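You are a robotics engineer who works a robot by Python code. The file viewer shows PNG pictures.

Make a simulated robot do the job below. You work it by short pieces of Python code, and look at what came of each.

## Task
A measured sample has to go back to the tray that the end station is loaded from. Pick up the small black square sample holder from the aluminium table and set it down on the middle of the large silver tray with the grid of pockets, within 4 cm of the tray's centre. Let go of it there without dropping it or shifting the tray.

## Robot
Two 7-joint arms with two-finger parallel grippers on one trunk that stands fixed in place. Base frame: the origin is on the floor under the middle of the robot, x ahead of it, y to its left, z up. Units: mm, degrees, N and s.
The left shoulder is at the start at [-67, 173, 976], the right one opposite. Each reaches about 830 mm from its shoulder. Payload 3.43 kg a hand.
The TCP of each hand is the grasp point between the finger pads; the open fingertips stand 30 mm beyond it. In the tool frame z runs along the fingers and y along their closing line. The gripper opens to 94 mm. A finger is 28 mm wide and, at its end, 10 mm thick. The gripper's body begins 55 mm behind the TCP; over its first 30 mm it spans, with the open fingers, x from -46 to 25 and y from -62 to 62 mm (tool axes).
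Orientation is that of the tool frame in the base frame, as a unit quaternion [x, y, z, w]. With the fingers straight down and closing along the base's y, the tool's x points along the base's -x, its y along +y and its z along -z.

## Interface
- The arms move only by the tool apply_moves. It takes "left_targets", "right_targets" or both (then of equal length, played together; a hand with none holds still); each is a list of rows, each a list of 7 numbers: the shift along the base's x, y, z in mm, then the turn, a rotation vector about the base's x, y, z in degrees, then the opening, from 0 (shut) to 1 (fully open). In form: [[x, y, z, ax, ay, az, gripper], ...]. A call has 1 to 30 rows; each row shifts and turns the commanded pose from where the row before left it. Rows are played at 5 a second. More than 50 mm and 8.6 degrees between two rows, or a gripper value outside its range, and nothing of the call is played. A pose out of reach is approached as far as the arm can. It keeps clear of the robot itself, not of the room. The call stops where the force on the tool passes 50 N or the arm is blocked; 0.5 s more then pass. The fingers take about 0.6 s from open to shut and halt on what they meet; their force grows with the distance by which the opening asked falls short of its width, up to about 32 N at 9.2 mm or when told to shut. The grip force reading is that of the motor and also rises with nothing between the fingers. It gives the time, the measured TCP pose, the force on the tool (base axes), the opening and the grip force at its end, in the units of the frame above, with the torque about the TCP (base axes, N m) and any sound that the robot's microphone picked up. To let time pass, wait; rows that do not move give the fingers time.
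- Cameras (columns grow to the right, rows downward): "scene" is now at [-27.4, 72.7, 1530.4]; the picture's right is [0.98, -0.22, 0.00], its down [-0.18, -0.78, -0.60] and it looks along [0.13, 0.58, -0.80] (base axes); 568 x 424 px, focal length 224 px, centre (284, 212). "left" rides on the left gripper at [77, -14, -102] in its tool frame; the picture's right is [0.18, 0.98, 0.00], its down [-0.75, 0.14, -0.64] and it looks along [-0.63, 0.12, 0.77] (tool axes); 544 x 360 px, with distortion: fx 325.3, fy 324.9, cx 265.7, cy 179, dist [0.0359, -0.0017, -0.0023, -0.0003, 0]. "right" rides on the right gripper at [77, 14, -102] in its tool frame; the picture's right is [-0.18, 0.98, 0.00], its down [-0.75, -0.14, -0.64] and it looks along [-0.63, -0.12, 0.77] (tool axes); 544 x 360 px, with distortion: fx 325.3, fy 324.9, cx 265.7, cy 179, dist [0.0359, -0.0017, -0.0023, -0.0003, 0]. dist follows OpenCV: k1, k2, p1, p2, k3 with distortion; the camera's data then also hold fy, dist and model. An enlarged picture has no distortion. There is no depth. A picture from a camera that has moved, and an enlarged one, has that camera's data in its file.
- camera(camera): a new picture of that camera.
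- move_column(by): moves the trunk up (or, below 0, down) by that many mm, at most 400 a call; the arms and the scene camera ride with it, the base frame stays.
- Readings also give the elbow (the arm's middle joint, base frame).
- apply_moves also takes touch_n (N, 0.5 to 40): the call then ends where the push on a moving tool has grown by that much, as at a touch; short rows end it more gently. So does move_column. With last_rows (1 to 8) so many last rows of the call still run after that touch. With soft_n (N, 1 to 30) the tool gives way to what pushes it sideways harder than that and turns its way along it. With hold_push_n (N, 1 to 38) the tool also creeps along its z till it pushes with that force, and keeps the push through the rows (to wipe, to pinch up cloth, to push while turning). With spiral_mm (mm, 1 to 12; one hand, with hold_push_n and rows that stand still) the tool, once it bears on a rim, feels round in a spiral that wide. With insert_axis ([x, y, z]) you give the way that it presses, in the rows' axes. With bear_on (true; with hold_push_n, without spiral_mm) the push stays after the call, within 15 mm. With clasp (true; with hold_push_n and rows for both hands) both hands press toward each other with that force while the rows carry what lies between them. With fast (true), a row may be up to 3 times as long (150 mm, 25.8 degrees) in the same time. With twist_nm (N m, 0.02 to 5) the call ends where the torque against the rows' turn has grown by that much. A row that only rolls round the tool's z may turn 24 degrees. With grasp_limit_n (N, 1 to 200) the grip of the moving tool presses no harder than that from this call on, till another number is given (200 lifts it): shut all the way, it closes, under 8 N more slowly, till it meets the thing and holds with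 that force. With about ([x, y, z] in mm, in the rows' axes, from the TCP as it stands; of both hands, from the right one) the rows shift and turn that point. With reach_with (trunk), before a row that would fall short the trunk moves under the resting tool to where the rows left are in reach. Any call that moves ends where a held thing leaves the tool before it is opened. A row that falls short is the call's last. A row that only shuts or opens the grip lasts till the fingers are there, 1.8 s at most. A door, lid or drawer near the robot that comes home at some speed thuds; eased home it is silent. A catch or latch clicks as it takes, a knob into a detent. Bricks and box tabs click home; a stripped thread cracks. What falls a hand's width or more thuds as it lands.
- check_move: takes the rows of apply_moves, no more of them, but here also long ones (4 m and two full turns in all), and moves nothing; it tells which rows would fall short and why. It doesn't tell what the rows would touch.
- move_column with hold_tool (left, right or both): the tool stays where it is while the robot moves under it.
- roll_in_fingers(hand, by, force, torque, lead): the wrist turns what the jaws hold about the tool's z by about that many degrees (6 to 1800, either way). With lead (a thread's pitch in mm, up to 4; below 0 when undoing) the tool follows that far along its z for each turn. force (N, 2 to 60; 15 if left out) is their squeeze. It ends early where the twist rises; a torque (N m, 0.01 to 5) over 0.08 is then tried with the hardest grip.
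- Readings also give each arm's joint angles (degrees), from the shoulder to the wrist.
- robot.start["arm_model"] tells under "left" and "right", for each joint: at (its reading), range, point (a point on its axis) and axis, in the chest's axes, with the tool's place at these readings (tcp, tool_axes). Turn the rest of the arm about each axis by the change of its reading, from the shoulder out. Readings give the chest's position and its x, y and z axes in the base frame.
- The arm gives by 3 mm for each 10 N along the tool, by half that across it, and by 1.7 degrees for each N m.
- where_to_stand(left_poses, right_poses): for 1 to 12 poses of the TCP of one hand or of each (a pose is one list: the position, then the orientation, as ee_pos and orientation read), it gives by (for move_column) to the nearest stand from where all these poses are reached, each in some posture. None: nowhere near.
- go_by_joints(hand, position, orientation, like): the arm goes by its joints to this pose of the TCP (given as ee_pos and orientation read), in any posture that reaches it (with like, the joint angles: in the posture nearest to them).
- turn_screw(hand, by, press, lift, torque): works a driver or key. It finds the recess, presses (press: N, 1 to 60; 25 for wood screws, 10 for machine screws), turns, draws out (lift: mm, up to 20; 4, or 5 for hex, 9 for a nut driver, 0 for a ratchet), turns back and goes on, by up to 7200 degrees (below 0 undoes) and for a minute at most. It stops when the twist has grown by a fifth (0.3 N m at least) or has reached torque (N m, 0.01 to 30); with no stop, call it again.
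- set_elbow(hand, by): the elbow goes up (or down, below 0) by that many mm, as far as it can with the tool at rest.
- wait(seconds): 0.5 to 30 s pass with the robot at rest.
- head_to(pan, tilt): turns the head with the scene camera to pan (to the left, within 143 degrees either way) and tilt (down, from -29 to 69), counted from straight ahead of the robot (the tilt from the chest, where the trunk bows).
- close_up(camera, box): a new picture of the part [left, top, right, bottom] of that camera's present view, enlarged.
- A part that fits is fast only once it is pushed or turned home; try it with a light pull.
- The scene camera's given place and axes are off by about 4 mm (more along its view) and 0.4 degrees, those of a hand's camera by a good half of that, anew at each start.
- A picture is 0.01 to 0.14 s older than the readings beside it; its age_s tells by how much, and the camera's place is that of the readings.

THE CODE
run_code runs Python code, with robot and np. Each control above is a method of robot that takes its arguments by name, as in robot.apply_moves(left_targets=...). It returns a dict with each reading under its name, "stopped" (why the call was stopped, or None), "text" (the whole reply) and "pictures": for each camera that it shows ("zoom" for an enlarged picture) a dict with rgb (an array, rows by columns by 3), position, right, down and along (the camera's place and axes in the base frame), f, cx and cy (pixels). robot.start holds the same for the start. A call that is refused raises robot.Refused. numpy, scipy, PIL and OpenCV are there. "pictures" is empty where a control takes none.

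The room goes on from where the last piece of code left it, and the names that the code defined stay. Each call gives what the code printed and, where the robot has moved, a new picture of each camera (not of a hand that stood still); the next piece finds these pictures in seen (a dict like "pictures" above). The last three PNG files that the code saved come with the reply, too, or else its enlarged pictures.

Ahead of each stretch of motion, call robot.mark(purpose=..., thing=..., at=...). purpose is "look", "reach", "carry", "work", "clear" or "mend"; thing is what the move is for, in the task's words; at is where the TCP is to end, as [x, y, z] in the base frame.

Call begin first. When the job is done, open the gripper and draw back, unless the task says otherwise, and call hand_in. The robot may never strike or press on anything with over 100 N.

Request:
begin()

```text
The code runs in /workdir/runs/start0.
clock: 0.0
left_ee_pos: [234.1, 358.8, 1203.1]
left_orientation: [0.0, 1.0, 0.001, 0.0]
left_wrist_force: [0.1, 0.0, 0.1]
left_moment: [-0.02, 0.01, 0.01]
left_gripper_width: 94.0
left_grip_force: 0.2
left_joint angles: [13.2, -7.6, 7.9, 65.8, -18.8, 109.1, -15.1]
left_elbow: [-22.8, 278.5, 1278.6]
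right_ee_pos: [293.1, 42.7, 1193.4]
right_orientation: [0.001, 1.0, 0.0, 0.0]
right_wrist_force: [0.2, -0.7, -0.4]
right_moment: [0.02, 0.02, 0.02]
right_gripper_width: 94.1
right_grip_force: 0.0
right_joint angles: [-51.9, 28.6, -0.2, 47.5, -21.2, 112.6, 43.4]
right_elbow: [95.4, -130.7, 1252.7]
trunk travel left (down, up): [-254.0, 81.0]
chest position: [-95.6, -1.2, 980.3]
chest axes: [[0.9869, -0.0002, -0.161], [0.0002, 1.0, 0.0], [0.161, 0.0, 0.9869]]
head pan, tilt: [77.4, 53.4]
at 0 s; pictures: scene, right, left
```

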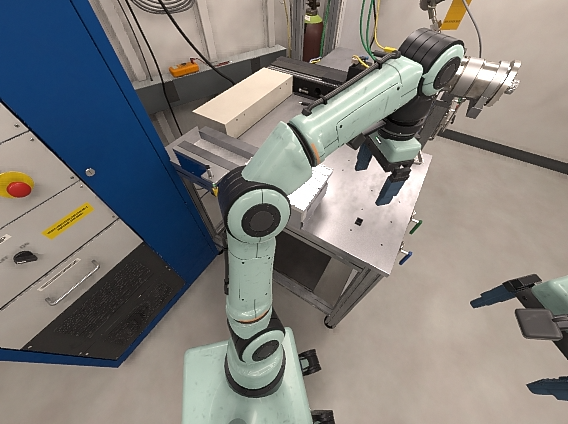

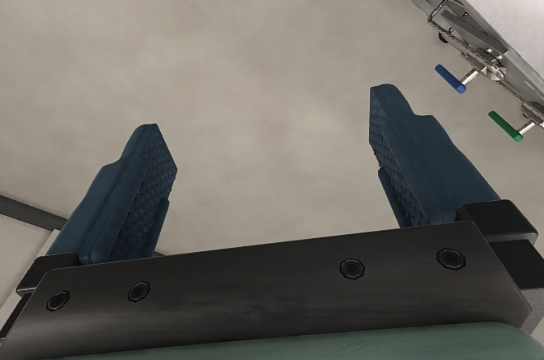

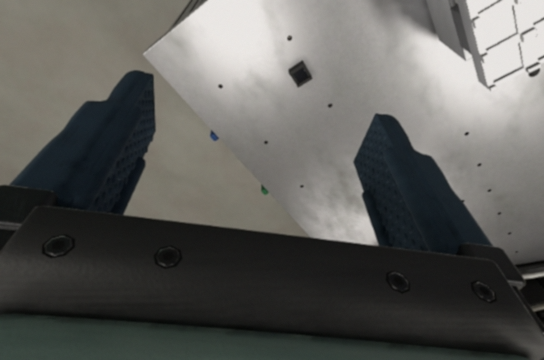

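```python
from PIL import Image
S=robot.start
print(S.keys())
for k,p in S['pictures'].items():
    print(k,{a:b for a,b in p.items() if a!='rgb'})
print(S['arm_model'])
z1=robot.close_up(camera='scene',box=[270,140,440,280])
z2=robot.close_up(camera='scene',box=[335,200,385,240])
z3=robot.close_up(camera='left',box=[255,40,345,105])
for z in (z1,z2,z3):
    print({a:(b if a!='rgb' else b.shape) for a,b in z['pictures']['zoom'].items()})
```

```text
dict_keys(['stopped', 'text', 'clock', 'left_ee_pos', 'left_orientation', 'left_wrist_force', 'left_moment', 'left_gripper_width', 'left_grip_force', 'left_joint angles', 'left_elbow', 'right_ee_pos', 'right_orientation', 'right_wrist_force', 'right_moment', 'right_gripper_width', 'right_grip_force', 'right_joint angles', 'right_elbow', 'trunk travel left (down, up)', 'chest position', 'chest axes', 'head pan, tilt', 'pictures', 'arm_model'])
scene {'position': array([ -27.4,   72.7, 1530.4]), 'right': array([ 0.9757, -0.2192,  0.    ]), 'down': array([-0.1759, -0.7831, -0.5965]), 'along': array([ 0.1307,  0.582 , -0.8026]), 'f': 223.7, 'cx': 284.0, 'cy': 212.0, 'age_s': 0.072}
right {'position': array([ 217.4,   57.9, 1295.1]), 'right': array([ 1.846e-01,  9.828e-01, -2.000e-04]), 'down': array([ 0.7544, -0.1416,  0.6411]), 'along': array([ 0.63  , -0.1185, -0.7676]), 'f': 325.3, 'cx': 265.7, 'cy': 179.0, 'fy': 324.9, 'dist': array([ 0.0359, -0.0017, -0.0023, -0.0003,  0.    ]), 'model': 'radial', 'age_s': 0.071}
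left {'position': array([ 157.7,  345.4, 1304.8]), 'right': array([-0.1835,  0.983 ,  0.001 ]), 'down': array([0.7545, 0.1402, 0.6412]), 'along': array([ 0.6302,  0.1185, -0.7674]), 'f': 325.3, 'cx': 265.7, 'cy': 179.0, 'fy': 324.9, 'dist': array([ 0.0359, -0.0017, -0.0023, -0.0003,  0.    ]), 'model': 'radial', 'age_s': 0.097}
{'left': {'at': [13.2, -7.56, 7.91, 65.76, -18.8, 109.1, -15.09], 'range': [[-129.0, 129.0], [-84.0, 118.0], [-147.0, 147.0], [2.0, 147.0], [-164.0, 164.0], [-115.0, 115.0], [-172.0, 172.0]], 'point': [[30.0, 119.2, -148.5], [30.0, 173.4, 0.0], [17.6, 203.6, 91.1], [23.7, 278.5, 306.8], [85.9, 310.2, 380.7], [257.5, 359.9, 475.8], [268.8, 359.9, 406.7]], 'axis': [[0.0, 0.3429, 0.9394], [-0.2284, 0.9145, -0.3338], [0.1281, -0.3117, -0.9415], [-0.0934, 0.9413, -0.3243], [-0.8478, -0.246, -0.4699], [-0.2568, 0.9655, -0.0424], [-0.1612, 0.0005, 0.9869]], 'slides': [False, False, False, False, False, False, False], 'tcp': [290.5, 359.9, 273.5], 'tool_axes': [[-0.9869, 0.0001, -0.1612], [0.0002, 1.0, -0.0004], [0.1612, -0.0005, -0.9869]]}, 'right': {'at': [-51.91, 28.65, -0.21, 47.48, -21.23, 112.55, 43.37], 'range': [[-129.0, 129.0], [-84.0, 118.0], [-147.0, 147.0], [2.0, 147.0], [-164.0, 164.0], [-115.0, 115.0], [-172.0, 172.0]], 'point': [[30.0, -119.2, -148.5], [30.0, -173.4, 0.0], [58.6, -168.3, 92.3], [144.7, -127.4, 299.9], [196.6, -85.1, 376.3], [318.2, 43.2, 474.8], [329.5, 43.2, 405.7]], 'axis': [[0.0, 0.3429, -0.9394], [-0.787, 0.5795, 0.2115], [0.2957, 0.0535, 0.9538], [-0.785, 0.5825, 0.2108], [0.6011, 0.6339, 0.4867], [-0.6775, 0.7272, -0.1106], [0.1611, 0.0, -0.987]], 'slides': [False, False, False, False, False, False, False], 'tcp': [351.2, 43.2, 272.5], 'tool_axes': [[-0.987, 0.0004, -0.1611], [0.0004, 1.0, 0.0], [0.1611, 0.0, -0.987]]}}
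{'position': array([ -27.4,   72.7, 1530.4]), 'right': array([ 0.9757, -0.2192,  0.    ]), 'down': array([-0.1759, -0.7831, -0.5965]), 'along': array([ 0.1307,  0.582 , -0.8026]), 'f': 677.5, 'cx': 69.0, 'cy': 218.1, 'age_s': 0.072, 'rgb': (424, 568, 3)}
{'position': array([ -27.4,   72.7, 1530.4]), 'right': array([ 0.9757, -0.2192,  0.    ]), 'down': array([-0.1759, -0.7831, -0.5965]), 'along': array([ 0.1307,  0.582 , -0.8026]), 'f': 2371.3, 'cx': -521.6, 'cy': 127.2, 'age_s': 0.072, 'rgb': (424, 568, 3)}
{'position': array([ 157.7,  345.4, 1304.8]), 'right': array([-0.1835,  0.983 ,  0.001 ]), 'down': array([0.7545, 0.1402, 0.6412]), 'along': array([ 0.6302,  0.1185, -0.7674]), 'f': 1814.4, 'cx': 81.7, 'cy': 769.1, 'age_s': 0.097, 'rgb': (358, 544, 3)}
at 0 s; pictures: 002_zoom.png, 003_zoom.png, 004_zoom.png
```

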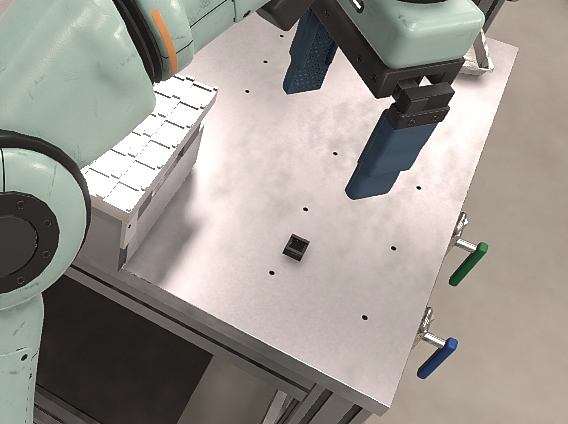

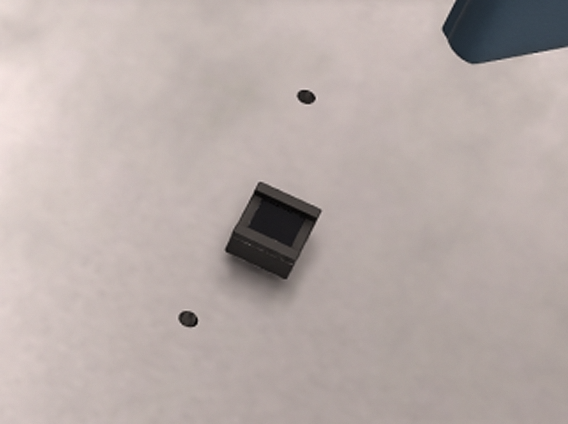

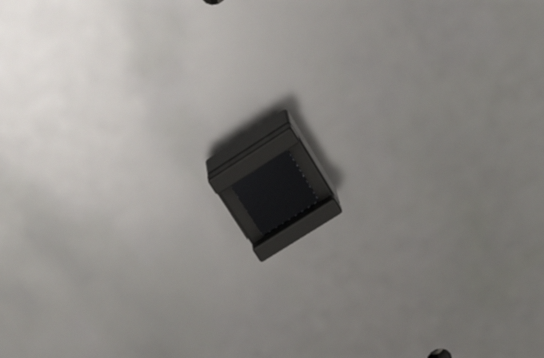

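```python
import cv2
def ray(p,u,v):
    if 'dist' in p:
        K=np.array([[p['f'],0,p['cx']],[0,p['fy'],p['cy']],[0,0,1.]])
        x,y=cv2.undistortPoints(np.array([[[u,v]]],float),K,np.array(p['dist']))[0,0]
    else:
        x,y=(u-p['cx'])/p['f'],(v-p['cy'])/p['f']
    d=p['right']*x+p['down']*y+p['along']
    return np.array(p['position']),d/np.linalg.norm(d)
def tri(*rs):
    A=np.zeros((3,3));b=np.zeros(3)
    for o,d in rs:
        M=np.eye(3)-np.outer(d,d);A+=M;b+=M@o
    X=np.linalg.solve(A,b)
    return X.round(1),[round(float(np.linalg.norm(np.cross(X-o,d))),1) for o,d in rs]
def onz(p,u,v,z):
    o,d=ray(p,u,v);return (o+d*(z-o[2])/d[2]).round(1)
def proj(p,X):
    d=np.array(X)-p['position'];x=d@p['right']/(d@p['along']);y=d@p['down']/(d@p['along'])
    if 'dist' in p:
        k1,k2,p1,p2,k3=p['dist'];r2=x*x+y*y
        x,y=x*(1+k1*r2+k2*r2*r2)+2*p1*x*y+p2*(r2+2*x*x),y*(1+k1*r2+k2*r2*r2)+p1*(r2+2*y*y)+2*p2*x*y
    return np.array([p['cx']+p['f']*x,p['cy']+p.get('fy',p['f'])*y])
Z1,Z2,Z3=[z['pictures']['zoom'] for z in (z1,z2,z3)]
L0=S['pictures']['left'];S0=S['pictures']['scene']
print('holes')
for a,b in [((271.5,272.5),(289.5,38)),((305,209),(330,105)),((364.5,317.5),(220,86)),((393.5,248),(265.5,142)),((418.5,187.5),(301.5,186)),((389,408),(143,54))]:
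    print(tri(ray(Z1,*a),ray(L0,*b)))
print('holder')
for a,b in [((260,182),(341,210)),((321,209),(262,261)),((233,233),(289,124)),((295,261),(208,177)),((277,221),(275,195))]:
    print(tri(ray(Z2,*a),ray(Z3,*b)))
z4=robot.close_up(camera='scene',box=[275,150,355,230]);Z4=z4['pictures']['zoom']
z5=robot.close_up(camera='left',box=[400,0,544,110]);Z5=z5['pictures']['zoom']
z6=robot.close_up(camera='scene',box=[150,60,390,270]);Z6=z6['pictures']['zoom']
```

```text
holes
(array([261.7, 392.4, 930.3]), [1.1, 1.1])
(array([328. , 459.2, 935.3]), [1.1, 1.1])
(array([330.2, 322.5, 931.8]), [0.7, 0.7])
(array([396.5, 390.2, 935.6]), [0.3, 0.3])
(array([461.4, 456.7, 939.6]), [0.1, 0.1])
(array([310.5, 233.5, 927.9]), [0.9, 0.9])
holder
(array([296.5, 426.8, 942.1]), [0.9, 0.9])
(array([310.2, 413.4, 942.4]), [0.9, 0.9])
(array([281.6, 411.9, 940.7]), [0.8, 0.8])
(array([295.1, 398.2, 941.4]), [0.7, 0.7])
(array([296.1, 412.7, 941.4]), [1.0, 1.0])
at 0 s; pictures: 005_zoom.png, 006_zoom.png, 007_zoom.png
```

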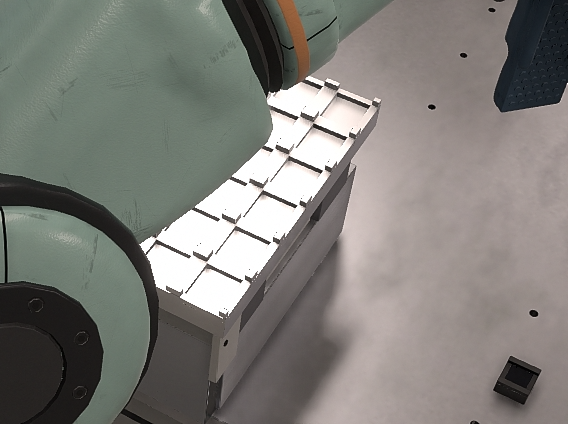

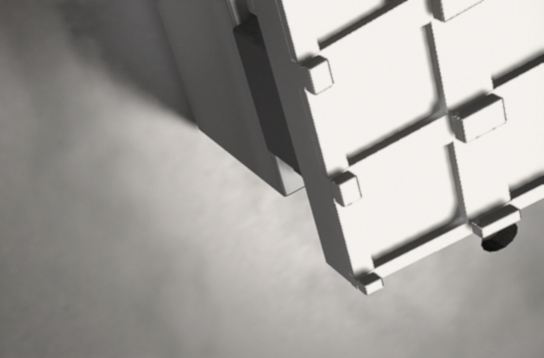

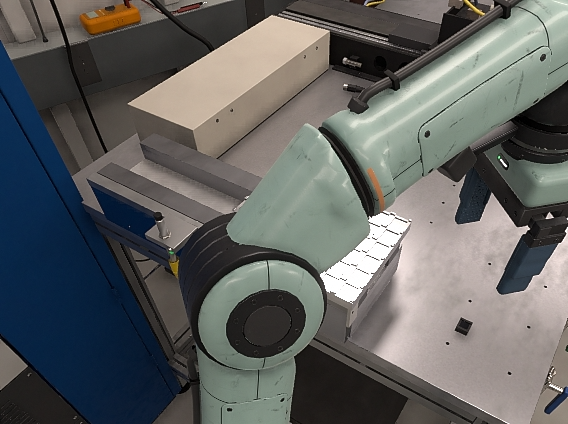

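```python
print(tri(ray(Z4,377,100),ray(Z5,373,286)))
print(tri(ray(Z4,333,82),ray(Z5,500,223)))
print(tri(ray(Z4,356,130),ray(Z5,350,190)))
print(tri(ray(Z4,310,112),ray(Z5,484,119)))
zt=tri(ray(Z4,377,100),ray(Z5,373,286))[0][2]
for uv in [(377,100),(333,82),(356,130),(331,165),(306,200),(280,236),(252,274),(225,313),(175,289)]:
    print(uv,onz(Z4,*uv,zt))
for uv in [(88,181),(110,165),(154,135),(138,142),(262,181),(170,245),(84,205)]:
    print(uv,onz(Z6,*uv,zt-15))
from scipy.spatial.transform import Rotation as R
def ori(yaw):
    return (R.from_euler('z',yaw,degrees=True)*R.from_quat([0,1,0,0])).as_quat()
for yaw in (45,-45):
    print(yaw,robot.check_move(left_targets=[[62,54,-160,0,0,yaw,.5],[0,0,-80,0,0,0,.5]])['text'])
```

```text
(array([ 239.8,  556.6, 1043.2]), [1.6, 1.6])
(array([ 219.7,  578.9, 1041.8]), [1.4, 1.4])
(array([ 218.2,  534.2, 1044.7]), [1.2, 1.2])
(array([ 198.2,  558.1, 1041. ]), [1.1, 1.1])
(377, 100) [ 239.3  558.4 1043.2]
(333, 82) [ 218.7  579.2 1043.2]
(356, 130) [ 218.5  536.9 1043.2]
(331, 165) [ 195.   513.  1043.2]
(306, 200) [ 172.7  490.3 1043.2]
(280, 236) [ 150.7  468.1 1043.2]
(252, 274) [ 128.3  445.8 1043.2]
(225, 313) [ 107.3  423.9 1043.2]
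(175, 289) [  85.9  444.9 1043.2]
(88, 181) [-267.9  790.2 1028.2]
(110, 165) [-232.3  828.7 1028.2]
(154, 135) [-153.3  907.5 1028.2]
(138, 142) [-183.3  890.6 1028.2]
(262, 181) [  28.7  723.5 1028.2]
(170, 245) [-133.7  601.  1028.2]
(84, 205) [-270.   726.3 1028.2]
45 every row is in reach
-45 every row is in reach
at 0 s; pictures: scene
```

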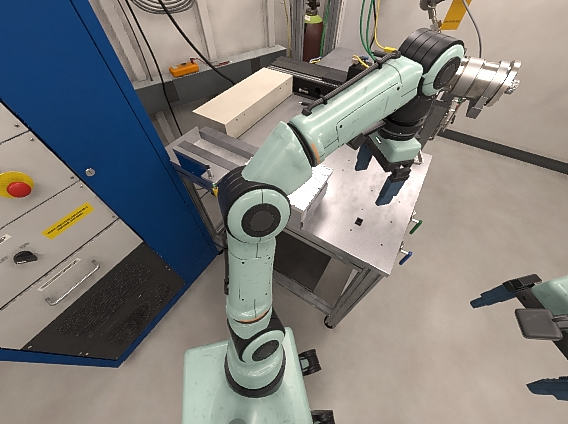

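```python
a=robot.close_up(camera='scene',box=[340,0,560,180])
b=robot.close_up(camera='scene',box=[345,140,425,210])
c=robot.close_up(camera='scene',box=[340,207,378,235]);Z7=c['pictures']['zoom']
for uv in [(341,210),(262,261),(289,124),(208,177),(286,110),(205,161)]:
    print(uv,onz(Z3,*uv,941.5))
```

```text
(341, 210) [297.6 426.6 941.5]
(262, 261) [311.4 413.3 941.5]
(289, 124) [282.2 411.5 941.5]
(208, 177) [295.8 397.9 941.5]
(286, 110) [279.5 410.1 941.5]
(205, 161) [292.7 396.6 941.5]
at 0 s; pictures: 011_zoom.png, 012_zoom.png, 013_zoom.png
```

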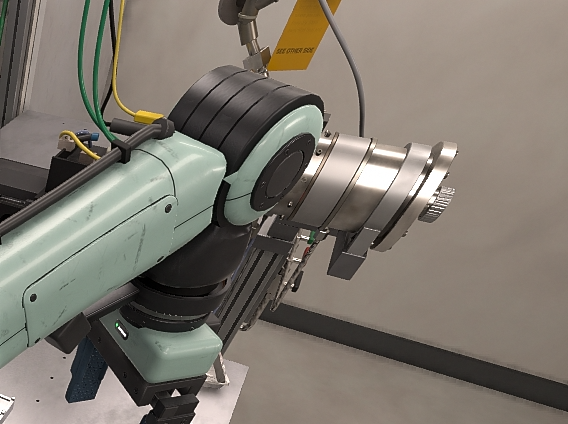

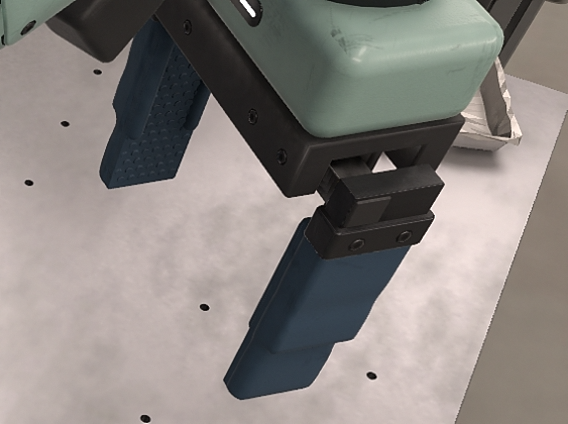

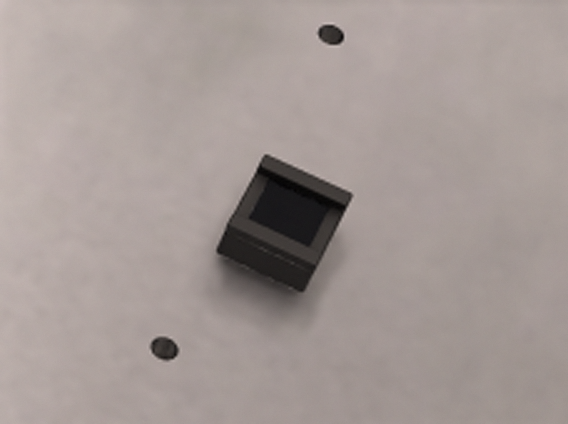

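```python
def ease(n):
    t=np.linspace(0,1,n+1);return t*t*(3-2*t)
cur=dict(p=np.array(S['left_ee_pos'],float),yaw=0.,g=1.)
def rows_to(p,yaw,g,n):
    s=ease(n);ds=np.diff(s);dp=np.array(p,float)-cur['p'];dy=yaw-cur['yaw']
    return [[*(dp*d),0,0,dy*d,cur['g']+(g-cur['g'])*si] for d,si in zip(ds,s[1:])]
def show(r):
    for k in ('stopped','clock','left_ee_pos','left_orientation','left_wrist_force','left_moment','left_gripper_width','left_grip_force','left_joint angles','left_elbow','chest position'):
        print(k,r.get(k))
tgt=[296.5,412.3,1015]
rows=rows_to(tgt,45,0.5,10)
robot.mark(purpose='reach',thing='small black square sample holder',at=[296.5,412.3,965])
r=robot.apply_moves(left_targets=[[float(x) for x in w] for w in rows]);show(r)
cur.update(p=np.array(tgt,float),yaw=45,g=.5)
```

```text
stopped None
clock 2.6
left_ee_pos [296.0, 414.2, 1014.0]
left_orientation [-0.382, 0.924, -0.001, -0.001]
left_wrist_force [0.4, -0.2, 0.3]
left_moment [0.03, -0.05, 0.02]
left_gripper_width 48.2
left_grip_force 0.2
left_joint angles [21.2, 1.8, 0.0, 86.7, -15.2, 75.7, 23.8]
left_elbow [23.9, 299.3, 1261.5]
chest position [-95.6, -1.2, 980.3]
at 3 s; pictures: scene, left
```

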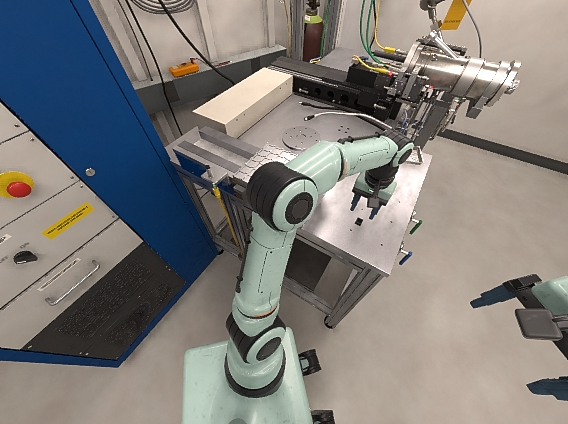

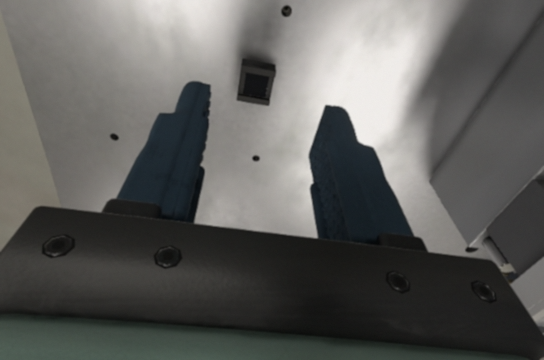

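```python
L1=seen['left'];S1=seen['scene']
Z8=robot.close_up(camera='left',box=[210,48,304,110])['pictures']['zoom']
Z9=robot.close_up(camera='scene',box=[220,130,310,197])['pictures']['zoom']
Z10=robot.close_up(camera='scene',box=[335,185,395,235])['pictures']['zoom']
for Z in (Z8,Z9,Z10): print({a:b for a,b in Z.items() if a!='rgb'})
for a,b,c in [((271.5,272.5),(289.5,38),(286.5,11)),((305,209),(330,105),(255.5,158)),((393.5,248),(265.5,142),(114.5,136.5))]:
    print(tri(ray(L0,*b),ray(L1,*c)),tri(ray(Z1,*a),ray(L1,*c)),tri(ray(Z1,*a),ray(L0,*b),ray(L1,*c)))
```

```text
{'position': array([ 252.2,  350.9, 1117. ]), 'right': array([-0.8244,  0.566 , -0.0014]), 'down': array([0.4344, 0.6343, 0.6396]), 'along': array([ 0.3629,  0.5267, -0.7687]), 'f': 1888.3, 'cx': 322.1, 'cy': 756.2, 'age_s': 0.09}
{'position': array([ -27.5,   72.7, 1530.4]), 'right': array([ 0.9757, -0.219 ,  0.    ]), 'down': array([-0.1757, -0.7831, -0.5965]), 'along': array([ 0.1306,  0.582 , -0.8026]), 'f': 1411.9, 'cx': 403.9, 'cy': 518.1, 'age_s': 0.098}
{'position': array([ -27.5,   72.7, 1530.4]), 'right': array([ 0.9757, -0.219 ,  0.    ]), 'down': array([-0.1757, -0.7831, -0.5965]), 'along': array([ 0.1306,  0.582 , -0.8026]), 'f': 1897.1, 'cx': -402.9, 'cy': 229.0, 'age_s': 0.098}
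(array([268.6, 395.1, 910.9]), [0.8, 0.8]) (array([266.6, 395.7, 920.8]), [2.5, 2.5]) (array([265.5, 394.1, 923.2]), [2.8, 1.5, 2.6])
(array([337.6, 463.6, 921. ]), [1.7, 1.7]) (array([347.1, 477.8, 902.3]), [2.7, 2.7]) (array([333.8, 462.3, 926.9]), [3.2, 1.1, 3.3])
(array([392.7, 389. , 942.5]), [0.4, 0.4]) (array([395.3, 389.3, 938.3]), [0.9, 0.9]) (array([396. , 389.7, 937.3]), [0.9, 0.3, 1.0])
at 3 s; pictures: 016_zoom.png, 017_zoom.png, 018_zoom.png
```

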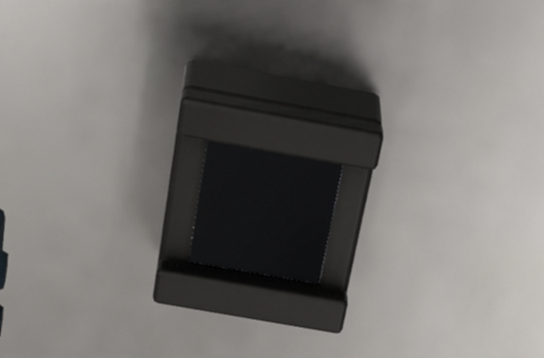

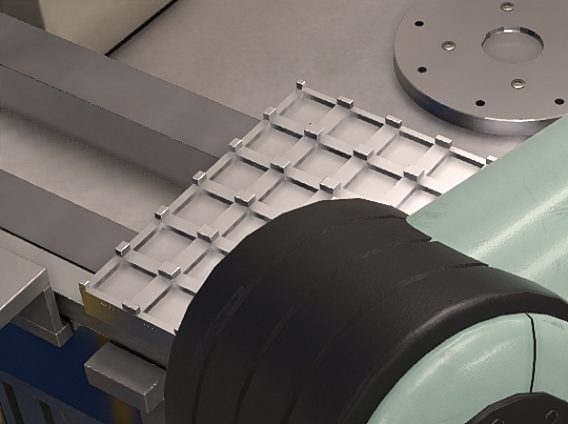

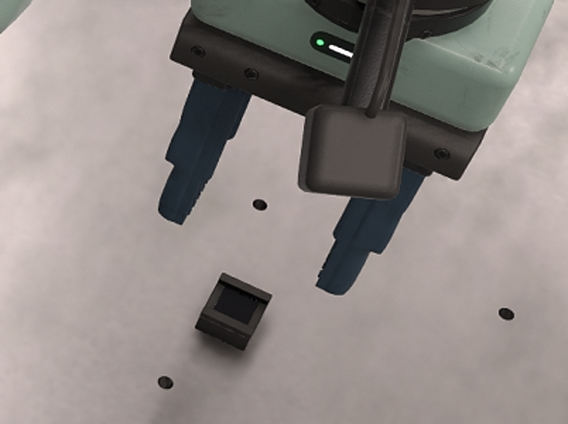

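```python
from scipy import ndimage as ni
from scipy.optimize import least_squares
def cen(p,u,v,w):
    g=p['rgb'].astype(float).mean(2);u0,v0=int(round(u)),int(round(v))
    a=g[max(v0-w,0):v0+w+1,u0-w:u0+w+1]
    bg=np.median(np.r_[a[0],a[-1],a[:,0],a[:,-1]]);lo=a.min()
    m=np.clip(((bg-a)/(bg-lo)-0.25)/0.35,0,1)
    cy,cx=ni.center_of_mass(m);return (u0-w+cx,max(v0-w,0)+cy)
obs=[] # name, cam kind, picture, uv, sigma
def add(n,k,p,uv,s): obs.append((n,k,p,np.array(uv,float),s))
for n,uv in dict(A=(188,319),B=(306,97)).items(): add(n,'s',Z2,cen(Z2,*uv,16),2)
for n,uv in dict(C=(364.5,317.5),D=(393.5,248),E=(418.5,187.5),F=(247,91),G=(265.5,61.5),H=(281.5,36)).items(): add(n,'s',Z1,cen(Z1,*uv,5),.7)
for n,uv in dict(A=(289.5,38),B=(330,105),C=(220,86),D=(265.5,142),E=(301.5,186),F=(466.5,133),G=(479.5,164),H=(490,190.5)).items(): add(n,'l0',L0,cen(L0,*uv,5),.4)
for n,uv in dict(A=(286.5,11),B=(255.5,158),D=(114.5,136.5)).items(): add(n,'l1',L1,cen(L1,*uv,9),.4)
for n,a,b,c in [('h1',(260,182),(342,210),(342,333)),('h2',(322,209),(261,262),(153,301)),('h3',(233,233),(290,123),(382,133)),('h4',(295,261),(208,177),(181,98))]:
    add(n,'s',Z2,a,2);add(n,'l0',Z3,b,2);add(n,'l1',Z8,c,2.5)
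for n,a,b in [('t1',(377,100),(373,286)),('t2',(333,82),(500,223)),('t3',(356,130),(350,191)),('t4',(310,112),(484,119))]:
    add(n,'s',Z4,a,1.5);add(n,'l0',Z5,b,2)
for o in obs: print(o[0],o[1],o[3].round(1),end='; ')
toolR={'l0':R.from_quat(S['left_orientation']),'l1':R.from_quat(r['left_orientation'])}
def corr(p,k,x):
    q=dict(p)
    if k=='s': dR=R.from_rotvec(np.radians(x[3:6]));dp=x[0:3]
    else:
        dR=R.from_rotvec(toolR[k].apply(np.radians(x[9:12])));dp=toolR[k].apply(x[6:9])
        i=list(toolR).index(k);e=x[15+6*i:21+6*i]
        dR=R.from_rotvec(np.radians(e[3:]))*dR;dp=dp+e[:3]
    q['position']=p['position']+dp
    for a in ('right','down','along'): q[a]=dR.apply(p[a])
    return q
def fit():
    names=sorted({o[0] for o in obs});nb=15+6*len(toolR)
    def pt(x,n):
        i=names.index(n);z=x[13] if n[0]=='h' else x[14] if n[0]=='t' else x[12]
        return np.r_[x[nb+2*i:nb+2*i+2],z]
    x0=np.zeros(nb+2*len(names));x0[12:15]=[932,942,1043]
    for i,n in enumerate(names):
        o=[o for o in obs if o[0]==n][0];x0[nb+2*i:nb+2*i+2]=onz(o[2],*o[3],pt(x0,n)[2])[:2]
    def res(x):
        e=[x[0:3]/3.5,x[3:6]/.3,x[6:9]/1.8,x[9:12]/.18]
        for i in range(len(toolR)): e+=[x[15+6*i:18+6*i]/.6,x[18+6*i:21+6*i]/.1]
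        for n,k,p,uv,s in obs: e.append((proj(corr(p,k,x),pt(x,n))-uv)/s)
        for f in extra: e.append(np.atleast_1d(f(x)))
        return np.concatenate(e)
    f=least_squares(res,x0);C=np.linalg.inv(f.jac.T@f.jac)
    print('\ncost',f.cost,'cam',f.x[:12].round(2),'z',f.x[12:15].round(1),np.sqrt(np.diag(C))[12:15].round(1),f.x[15:nb].round(2))
    return f.x,{n:pt(f.x,n).round(1) for n in names}
extra=[]
X,P=fit();print(P)
for uv in [(377,100),(225,313)]: print(onz(corr(Z4,'s',X),*uv,X[14]))
for uv in [(301,83),(346,101),(394,120),(444,140),(493,159),(85,286),(131,307),(122,246),(169,270)]: print(uv,onz(corr(Z9,'s',X),*uv,X[14]))
```

```text
A s [187.9 318.7]; B s [305.8  96.5]; C s [364.3 317.1]; D s [393.  247.8]; E s [418.3 187.4]; F s [246.7  91. ]; G s [264.9  61.5]; H s [281.2  35.5]; A l0 [289.2  37.8]; B l0 [329.6 105.1]; C l0 [220.   85.9]; D l0 [265.5 142. ]; E l0 [301.4 185.9]; F l0 [466.3 133.3]; G l0 [478.9 164.4]; H l0 [489.1 190.1]; A l1 [285.9  10.7]; B l1 [255.5 157.9]; D l1 [113.9 136.6]; h1 s [260. 182.]; h1 l0 [342. 210.]; h1 l1 [342. 333.]; h2 s [322. 209.]; h2 l0 [261. 262.]; h2 l1 [153. 301.]; h3 s [233. 233.]; h3 l0 [290. 123.]; h3 l1 [382. 133.]; h4 s [295. 261.]; h4 l0 [208. 177.]; h4 l1 [181.  98.]; t1 s [377. 100.]; t1 l0 [373. 286.]; t2 s [333.  82.]; t2 l0 [500. 223.]; t3 s [356. 130.]; t3 l0 [350. 191.]; t4 s [310. 112.]; t4 l0 [484. 119.]; 
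cost 6.60583462174635 cam [ 0.15  1.52  2.86 -0.21  0.03 -0.27 -0.84  1.33  0.76 -0.19 -0.13 -0.11] z [ 922.3  931.9 1043.2] [2.6 2.7 3.9] [ 0.28 -0.07  0.02  0.03 -0.06  0.03 -0.28  0.02 -0.1   0.01  0.03  0.  ]
{'A': array([267.1, 395.3, 922.3]), 'B': array([337.5, 465.6, 922.3]), 'C': array([337.3, 325. , 922.3]), 'D': array([408. , 395.3, 922.3]), 'E': array([478.3, 465.6, 922.3]), 'F': array([345.2, 661.3, 922.3]), 'G': array([390.6, 710. , 922.3]), 'H': array([433.9, 755.7, 922.3]), 'h1': array([303.3, 432.2, 931.9]), 'h2': array([317.7, 417.9, 931.9]), 'h3': array([287.6, 416.3, 931.9]), 'h4': array([301.9, 402.3, 931.9]), 't1': array([ 242.2,  557.8, 1043.2]), 't2': array([ 221.3,  578.7, 1043.2]), 't3': array([ 221. ,  536.8, 1043.2]), 't4': array([ 199.8,  557.5, 1043.2])}
[ 242.1  557.8 1043.2]
[ 109.3  424.1 1043.2]
(301, 83) [  65.1  733.4 1043.2]
(346, 101) [  86.4  712.1 1043.2]
(394, 120) [ 108.6  690.2 1043.2]
(444, 140) [ 131.1  667.8 1043.2]
(493, 159) [ 152.7  646.8 1043.2]
(85, 286) [ -67.2  599.4 1043.2]
(131, 307) [ -46.9  579.9 1043.2]
(122, 246) [ -46.5  623.8 1043.2]
(169, 270) [ -25.6  601.3 1043.2]
at 3 s; pictures: none, as the robot has not moved
```

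```python
def crop(p,box,k,name,gam=1.):
    a=p['rgb'][box[1]:box[3],box[0]:box[2]].astype(float)/255
    a=(a**gam*255).astype(np.uint8)
    Image.fromarray(cv2.resize(a,None,fx=k,fy=k,interpolation=cv2.INTER_CUBIC)).save(name)
crop(Z5,(290,10,544,310),3,'a.png',2.0)
crop(Z9,(200,70,440,220),4,'b.png')
Z11=robot.close_up(camera='left',box=[440,170,544,330])['pictures']['zoom']
crop(Z4,(130,170,330,340),4,'c.png',2.0)
```

```text
at 3 s; pictures: a.png, b.png, c.png
```

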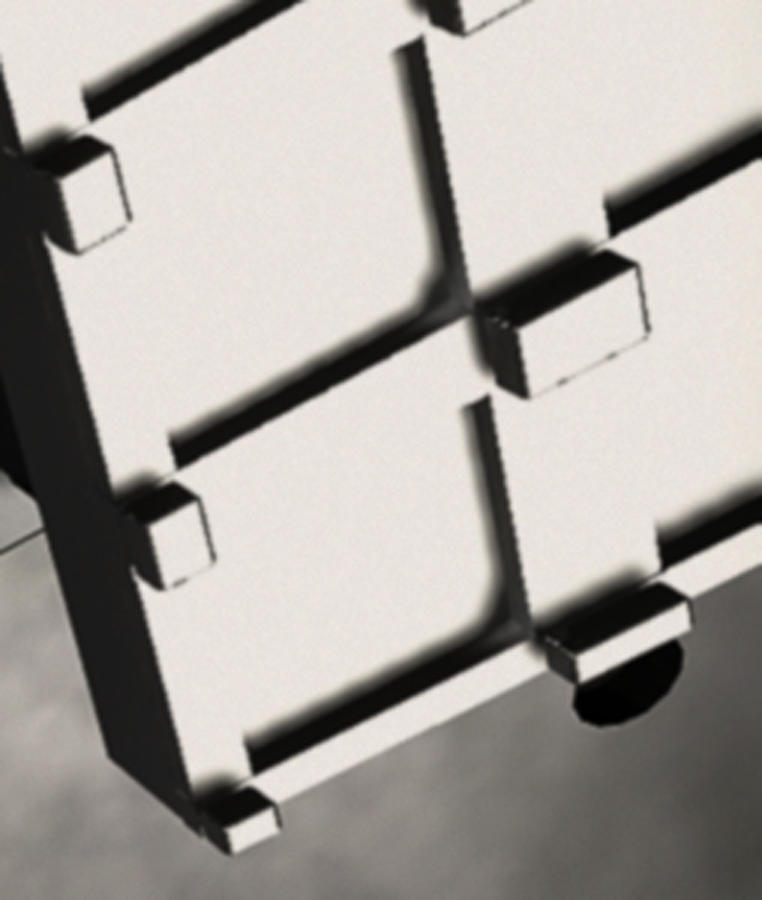

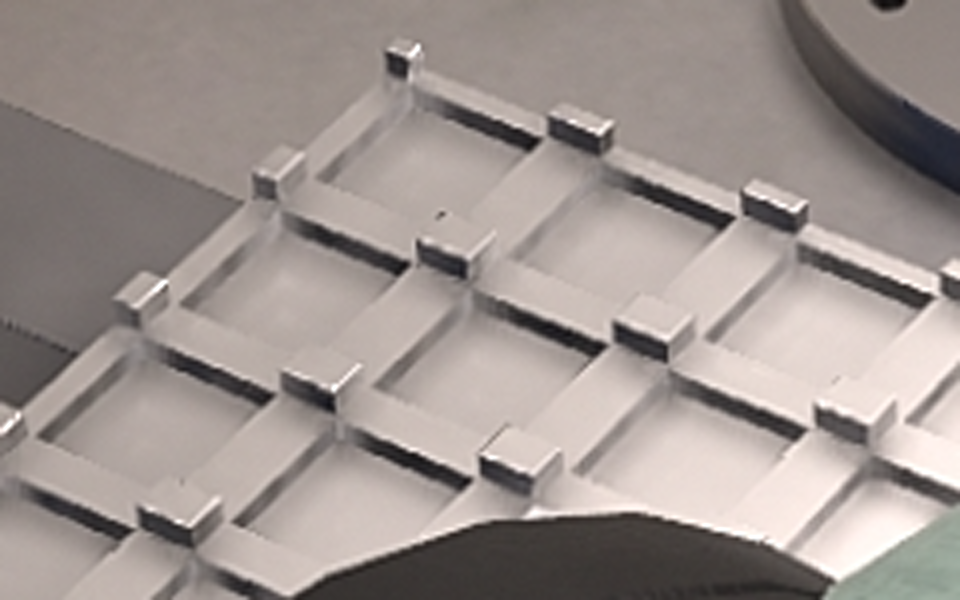

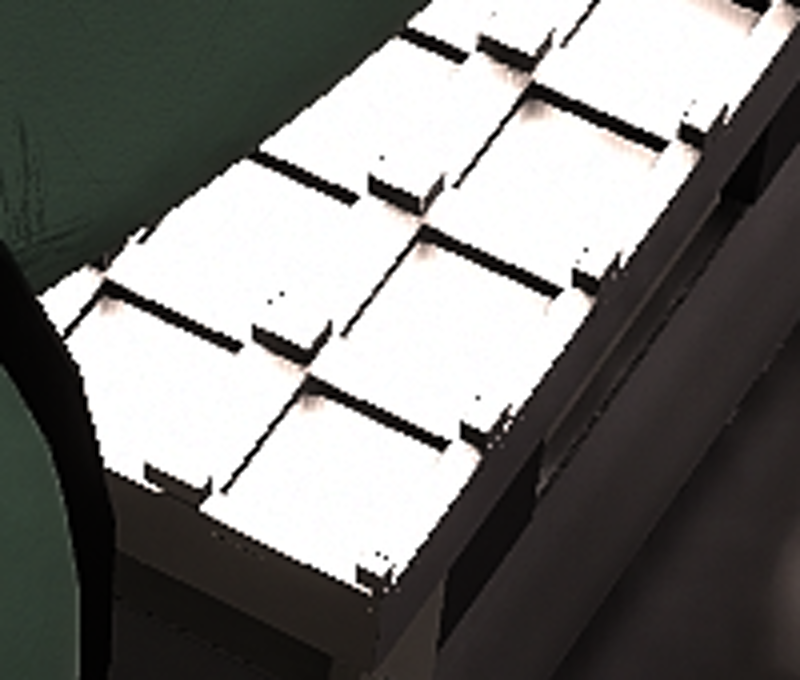

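```python
U=np.array([1,1,0])/2**.5;V=np.array([-1,1,0])/2**.5
def uvw(p): return np.array([p@U,p@V,p[2]]).round(1)
C5=corr(Z5,'l0',X)
A=lambda u,v:(290+(u+.5)/3-.5,10+(v+.5)/3-.5)
print('post',[uvw(onz(C5,*A(*q),1043.2)) for q in [(515,326),(638,264),(650,336),(529,399)]])
print('pocket rim',[uvw(onz(C5,*A(*q),1040.2)) for q in [(177,470),(472,315),(424,37),(491,396),(531,635),(250,776)]])
def height(p,top,bot,z):
    T=onz(p,*top,z);f=least_squares(lambda h:proj(p,T-[0,0,h[0]])-bot,[3.]);return f.x.round(2),f.fun.round(1)
print('post h',height(C5,A(638,264),A(603,249),1043.2),height(C5,A(529,399),A(497,380),1043.2),height(C5,A(198,496),A(174,481),1043.2))
print('pocket d',height(C5,A(424,37),A(394,50),1040.2))
C9=corr(Z9,'s',X);B=lambda u,v:(200+(u+.5)/4-.5,70+(v+.5)/4-.5)
print('post h',height(C9,B(668,339),B(666,360),1043.2),height(C9,B(530,472),B(530,493),1043.2))
print('pocket d',height(C9,B(540,318),B(540,337),1040.2))
print('pocket rim',[uvw(onz(C9,*B(*q),1040.2)) for q in [(470,285),(608,348),(372,384),(668,365),(808,430),(572,468)]])
C8=corr(Z8,'l1',X);C2=corr(Z2,'s',X);C3=corr(Z3,'l0',X)
print('holder h',height(C8,(382,133),(379,93),931.9),height(C8,(181,98),(186,62),931.9),height(C2,(295,261),(287,279),931.9),height(C2,(233,233),(225,250),931.9))
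print([uvw(P[n]) for n in ('h1','h2','h3','h4')])
# scale prior: holes on 100 mm grid
print(np.linalg.norm(P['A']-P['B']),np.linalg.norm(P['C']-P['E']))
# finger tips as predicted
tcp=np.array(r['left_ee_pos']);Rt=toolR['l1']
im=cv2.resize(L1['rgb'][50:200,150:400],None,fx=4,fy=4,interpolation=cv2.INTER_CUBIC).copy()
im2=cv2.resize(Z10['rgb'],None,fx=2,fy=2,interpolation=cv2.INTER_CUBIC).copy()
for sx in (-14,14):
    for sy in (-34.1,-24.1,24.1,34.1):
        Q=tcp+Rt.apply([sx,sy,30])
        q=(proj(corr(L1,'l1',X),Q)-[150,50]+.5)*4;cv2.circle(im,tuple(int(a) for a in q),3,(255,0,0),-1)
        q=(proj(corr(Z10,'s',X),Q)+.5)*2;cv2.circle(im2,tuple(int(a) for a in q),3,(255,0,0),-1)
Image.fromarray(im).save('a.png');Image.fromarray(im2).save('b.png')
```

```text
post [array([ 532.5,  248.6, 1043.2]), array([ 532.7,  257.2, 1043.2]), array([ 539.2,  257.2, 1043.2]), array([ 539.2,  248.7, 1043.2])]
pocket rim [array([ 531.3,  225.4, 1040.2]), array([ 531.6,  247.2, 1040.2]), array([ 507.6,  247.5, 1040.2]), array([ 539.3,  247.6, 1040.2]), array([ 562.9,  247.2, 1040.2]), array([ 562.9,  225.1, 1040.2])]
post h (array([4.26]), array([ 0.3, -0.5])) (array([4.37]), array([-0.1,  0.2])) (array([3.7]), array([ 0.2, -0.3]))
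pocket d (array([2.74]), array([ 3.1, -7.2]))
post h (array([3.43]), array([ 0.6, -0. ])) (array([3.43]), array([ 0.1, -0. ]))
pocket d (array([3.13]), array([ 0.3, -0. ]))
pocket rim [array([ 531.1,  439. , 1040.2]), array([ 530. ,  416.1, 1040.2]), array([ 507.3,  438.7, 1040.2]), array([ 531.4,  407.4, 1040.2]), array([ 530.3,  384.6, 1040.2]), array([ 507.4,  406.9, 1040.2])]
holder h (array([10.74]), array([ 0.4, -0. ])) (array([9.92]), array([0.7, 0.1])) (array([9.8]), array([-0.9, -0.5])) (array([9.48]), array([0.1, 0.1]))
[array([520.1,  91.1, 931.9]), array([520.1,  70.9, 931.9]), array([497.7,  91. , 931.9]), array([497.9,  71. , 931.9])]
99.4899492411168 199.12147046463878
at 3 s; pictures: a.png, b.png
```

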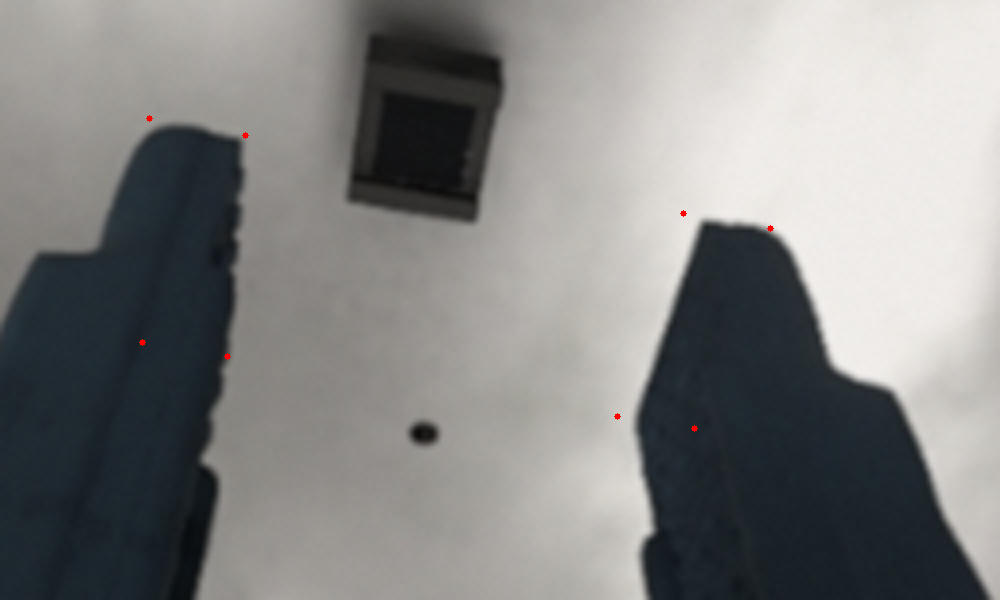

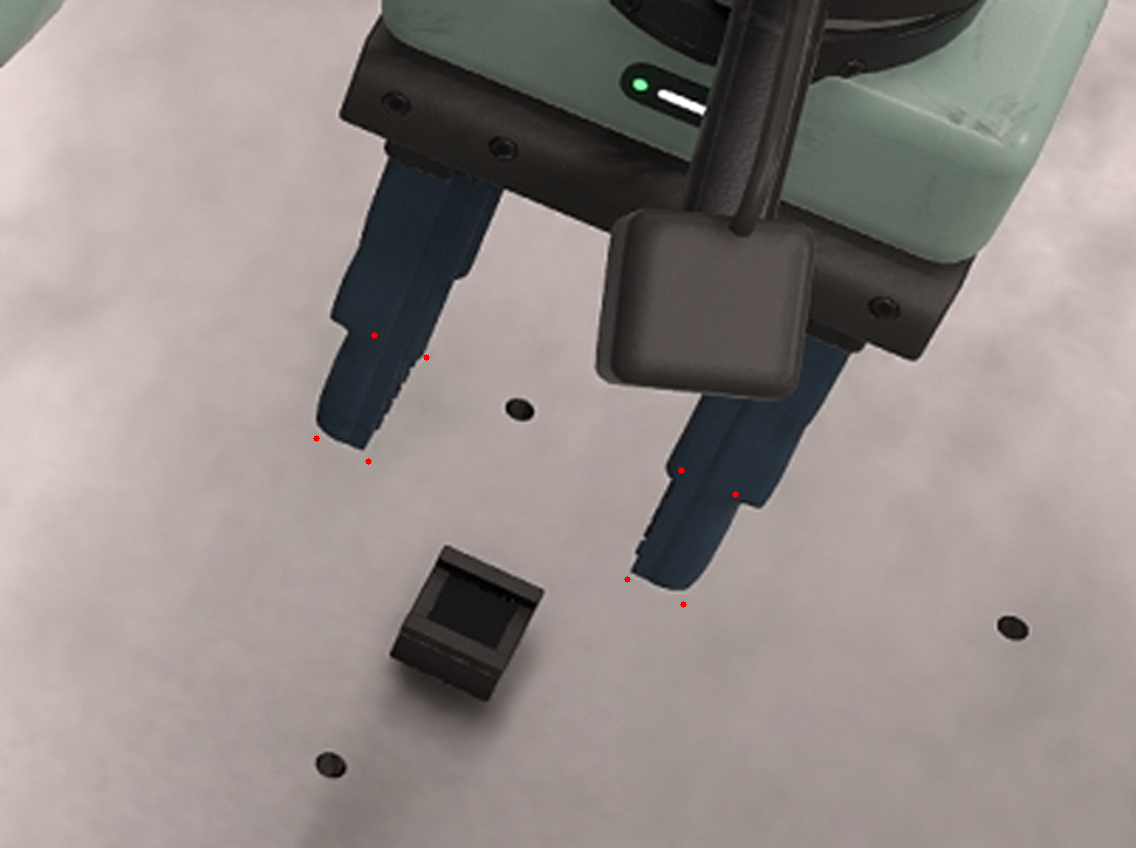

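```python
Image.fromarray(Z11['rgb']).save('a.png')
Z12=robot.close_up(camera='scene',box=[270,60,440,187])['pictures']['zoom']
Image.fromarray(Z12['rgb']).save('b.png')
Z13=robot.close_up(camera='left',box=[170,60,360,186])['pictures']['zoom']
crop(Z13,(0,0,544,360),2,'c.png',0.6)
```

```text
at 3 s; pictures: a.png, b.png, c.png
```

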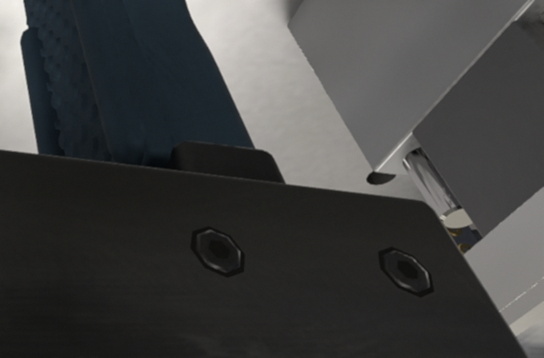

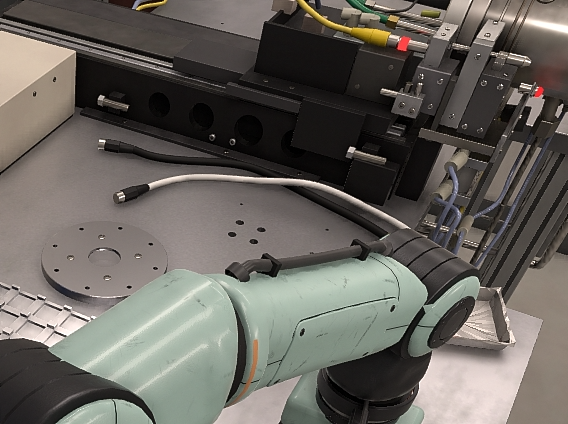

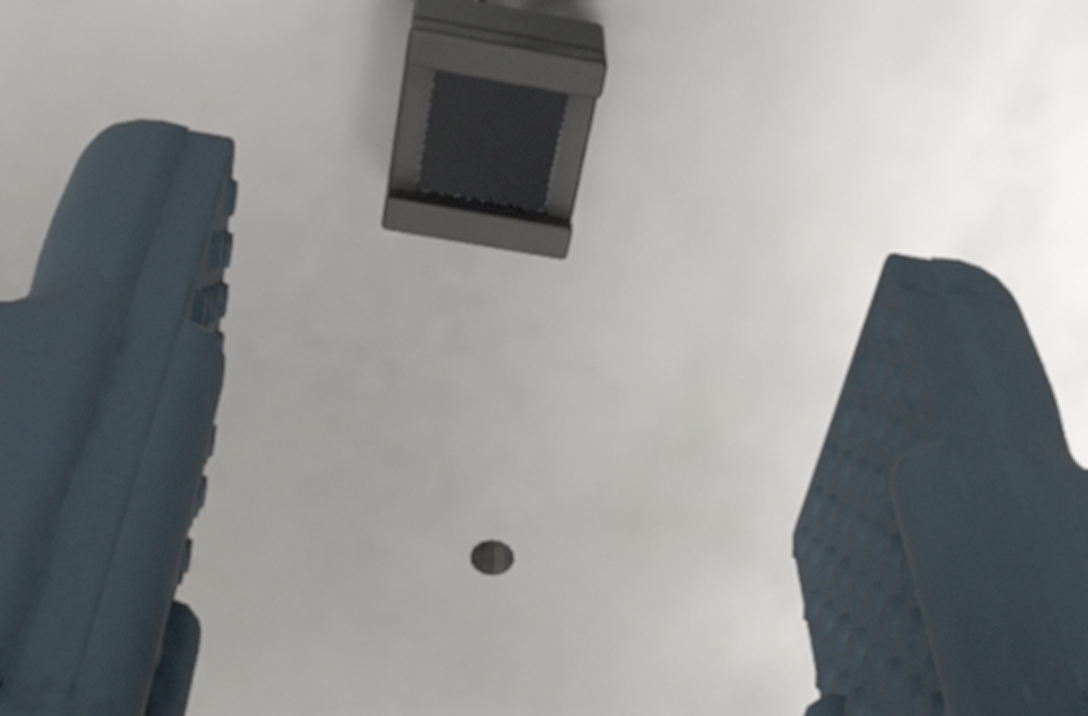

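```python
Rg=R.from_rotvec(np.radians(15)*V)*R.from_quat(ori(45))
hc=np.mean([P[n] for n in ('h1','h2','h3','h4')],0)
grasp=np.r_[hc[:2],X[12]+36.8]+1.7*U
print(hc,grasp)
def path(r,p,Rt,g0,g1,n):
    s=ease(n);ds=np.diff(s);dp=np.array(p,float)-np.array(r['left_ee_pos'])
    rv=(Rt*R.from_quat(r['left_orientation']).inv()).as_rotvec(degrees=True) if Rt is not None else np.zeros(3)
    return [[float(x) for x in (*(dp*d),*(rv*d),g0+(g1-g0)*si)] for d,si in zip(ds,s[1:])]
rows=path(r,grasp+[0,0,14],Rg,.5,.42,6)
chk=robot.check_move(left_targets=rows+[[0,0,-16,0,0,0,.42],[0,0,170,0,0,0,.42],[-195,160,0,0,0,0,.42],[0,0,-55,0,0,0,.42]])['text'];print(chk)
if 'every row is in reach' in chk:
    robot.mark(purpose='reach',thing='small black square sample holder',at=[float(x) for x in grasp])
    r=robot.apply_moves(left_targets=rows);show(r)
    Z14=robot.close_up(camera='left',box=[215,65,335,145])['pictures']['zoom']
    Z15=robot.close_up(camera='scene',box=[335,195,385,233])['pictures']['zoom']
```

```text
[302.625 417.175 931.9  ] [303.82708153 418.37708153 959.10708675]
left hand would fall short: row 8, 9 (row 8: joint 6 at its end (1 is at the shoulder); short by 11.0 mm and 0.0 degrees; another posture of the arm reaches the last pose; with reach_with the robot looks for a place from which the rows are in reach)
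at 3 s; pictures: scene
```

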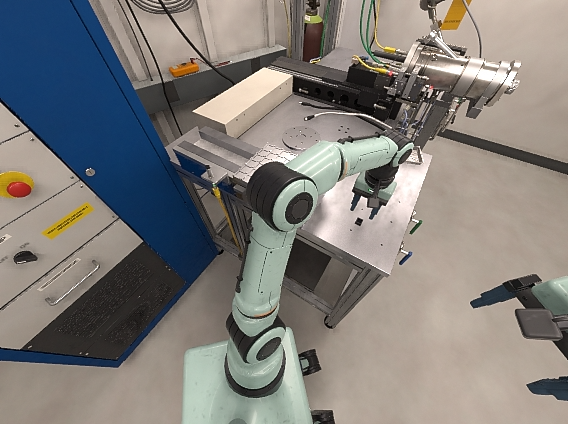

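```python
for lean in (15,12):
    Rg=R.from_rotvec(np.radians(lean)*V)*R.from_quat(ori(45))
    rows=path(r,grasp+[0,0,14],Rg,.5,.42,6)
    for h in (150,160,170):
        print(lean,h,robot.check_move(left_targets=rows+[[0,0,-16,0,0,0,.42],[0,0,h-40,0,0,0,.42],[-40,33,40,0,0,0,.42],[-175,105,0,0,0,0,.42],[0,0,115-h,0,0,0,.42]])['text'])
```

```text
15 150 every row is in reach
15 160 every row is in reach
15 170 every row is in reach
12 150 every row is in reach
12 160 every row is in reach
12 170 every row is in reach
at 3 s; pictures: scene
```

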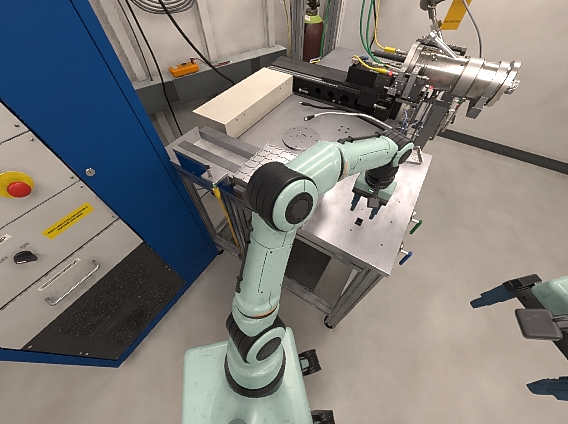

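```python
Rg=R.from_rotvec(np.radians(14)*V)*R.from_quat(ori(45))
corner=Rg.apply([-14,0,30]);print(uvw(corner))
grasp=np.r_[hc[:2],X[12]+4.2]+7.5*U-corner;print(grasp)
robot.mark(purpose='reach',thing='small black square sample holder',at=[float(x) for x in grasp])
r=robot.apply_moves(left_targets=path(r,grasp+[0,0,14],Rg,.5,.42,6));show(r)
Z14=robot.close_up(camera='left',box=[195,65,345,165])['pictures']['zoom']
Z15=robot.close_up(camera='scene',box=[335,195,385,233])['pictures']['zoom']
crop(Z14,(0,0,544,360),2,'a.png',0.6);crop(Z15,(0,0,568,424),2,'b.png',0.7)
```

```text
[  6.3  -0.  -32.5]
[303.45480162 418.00480162 959.00286508]
stopped None
clock 4.4
left_ee_pos [304.3, 416.9, 974.0]
left_orientation [-0.379, 0.917, -0.046, -0.112]
left_wrist_force [-0.1, 0.4, -0.5]
left_moment [0.02, -0.03, -0.01]
left_gripper_width 40.7
left_grip_force 0.1
left_joint angles [23.9, 13.4, -1.6, 76.7, -9.3, 86.1, 19.1]
left_elbow [73.8, 319.3, 1228.3]
chest position [-95.6, -1.2, 980.3]
at 4 s; pictures: scene, left, a.png, b.png
```

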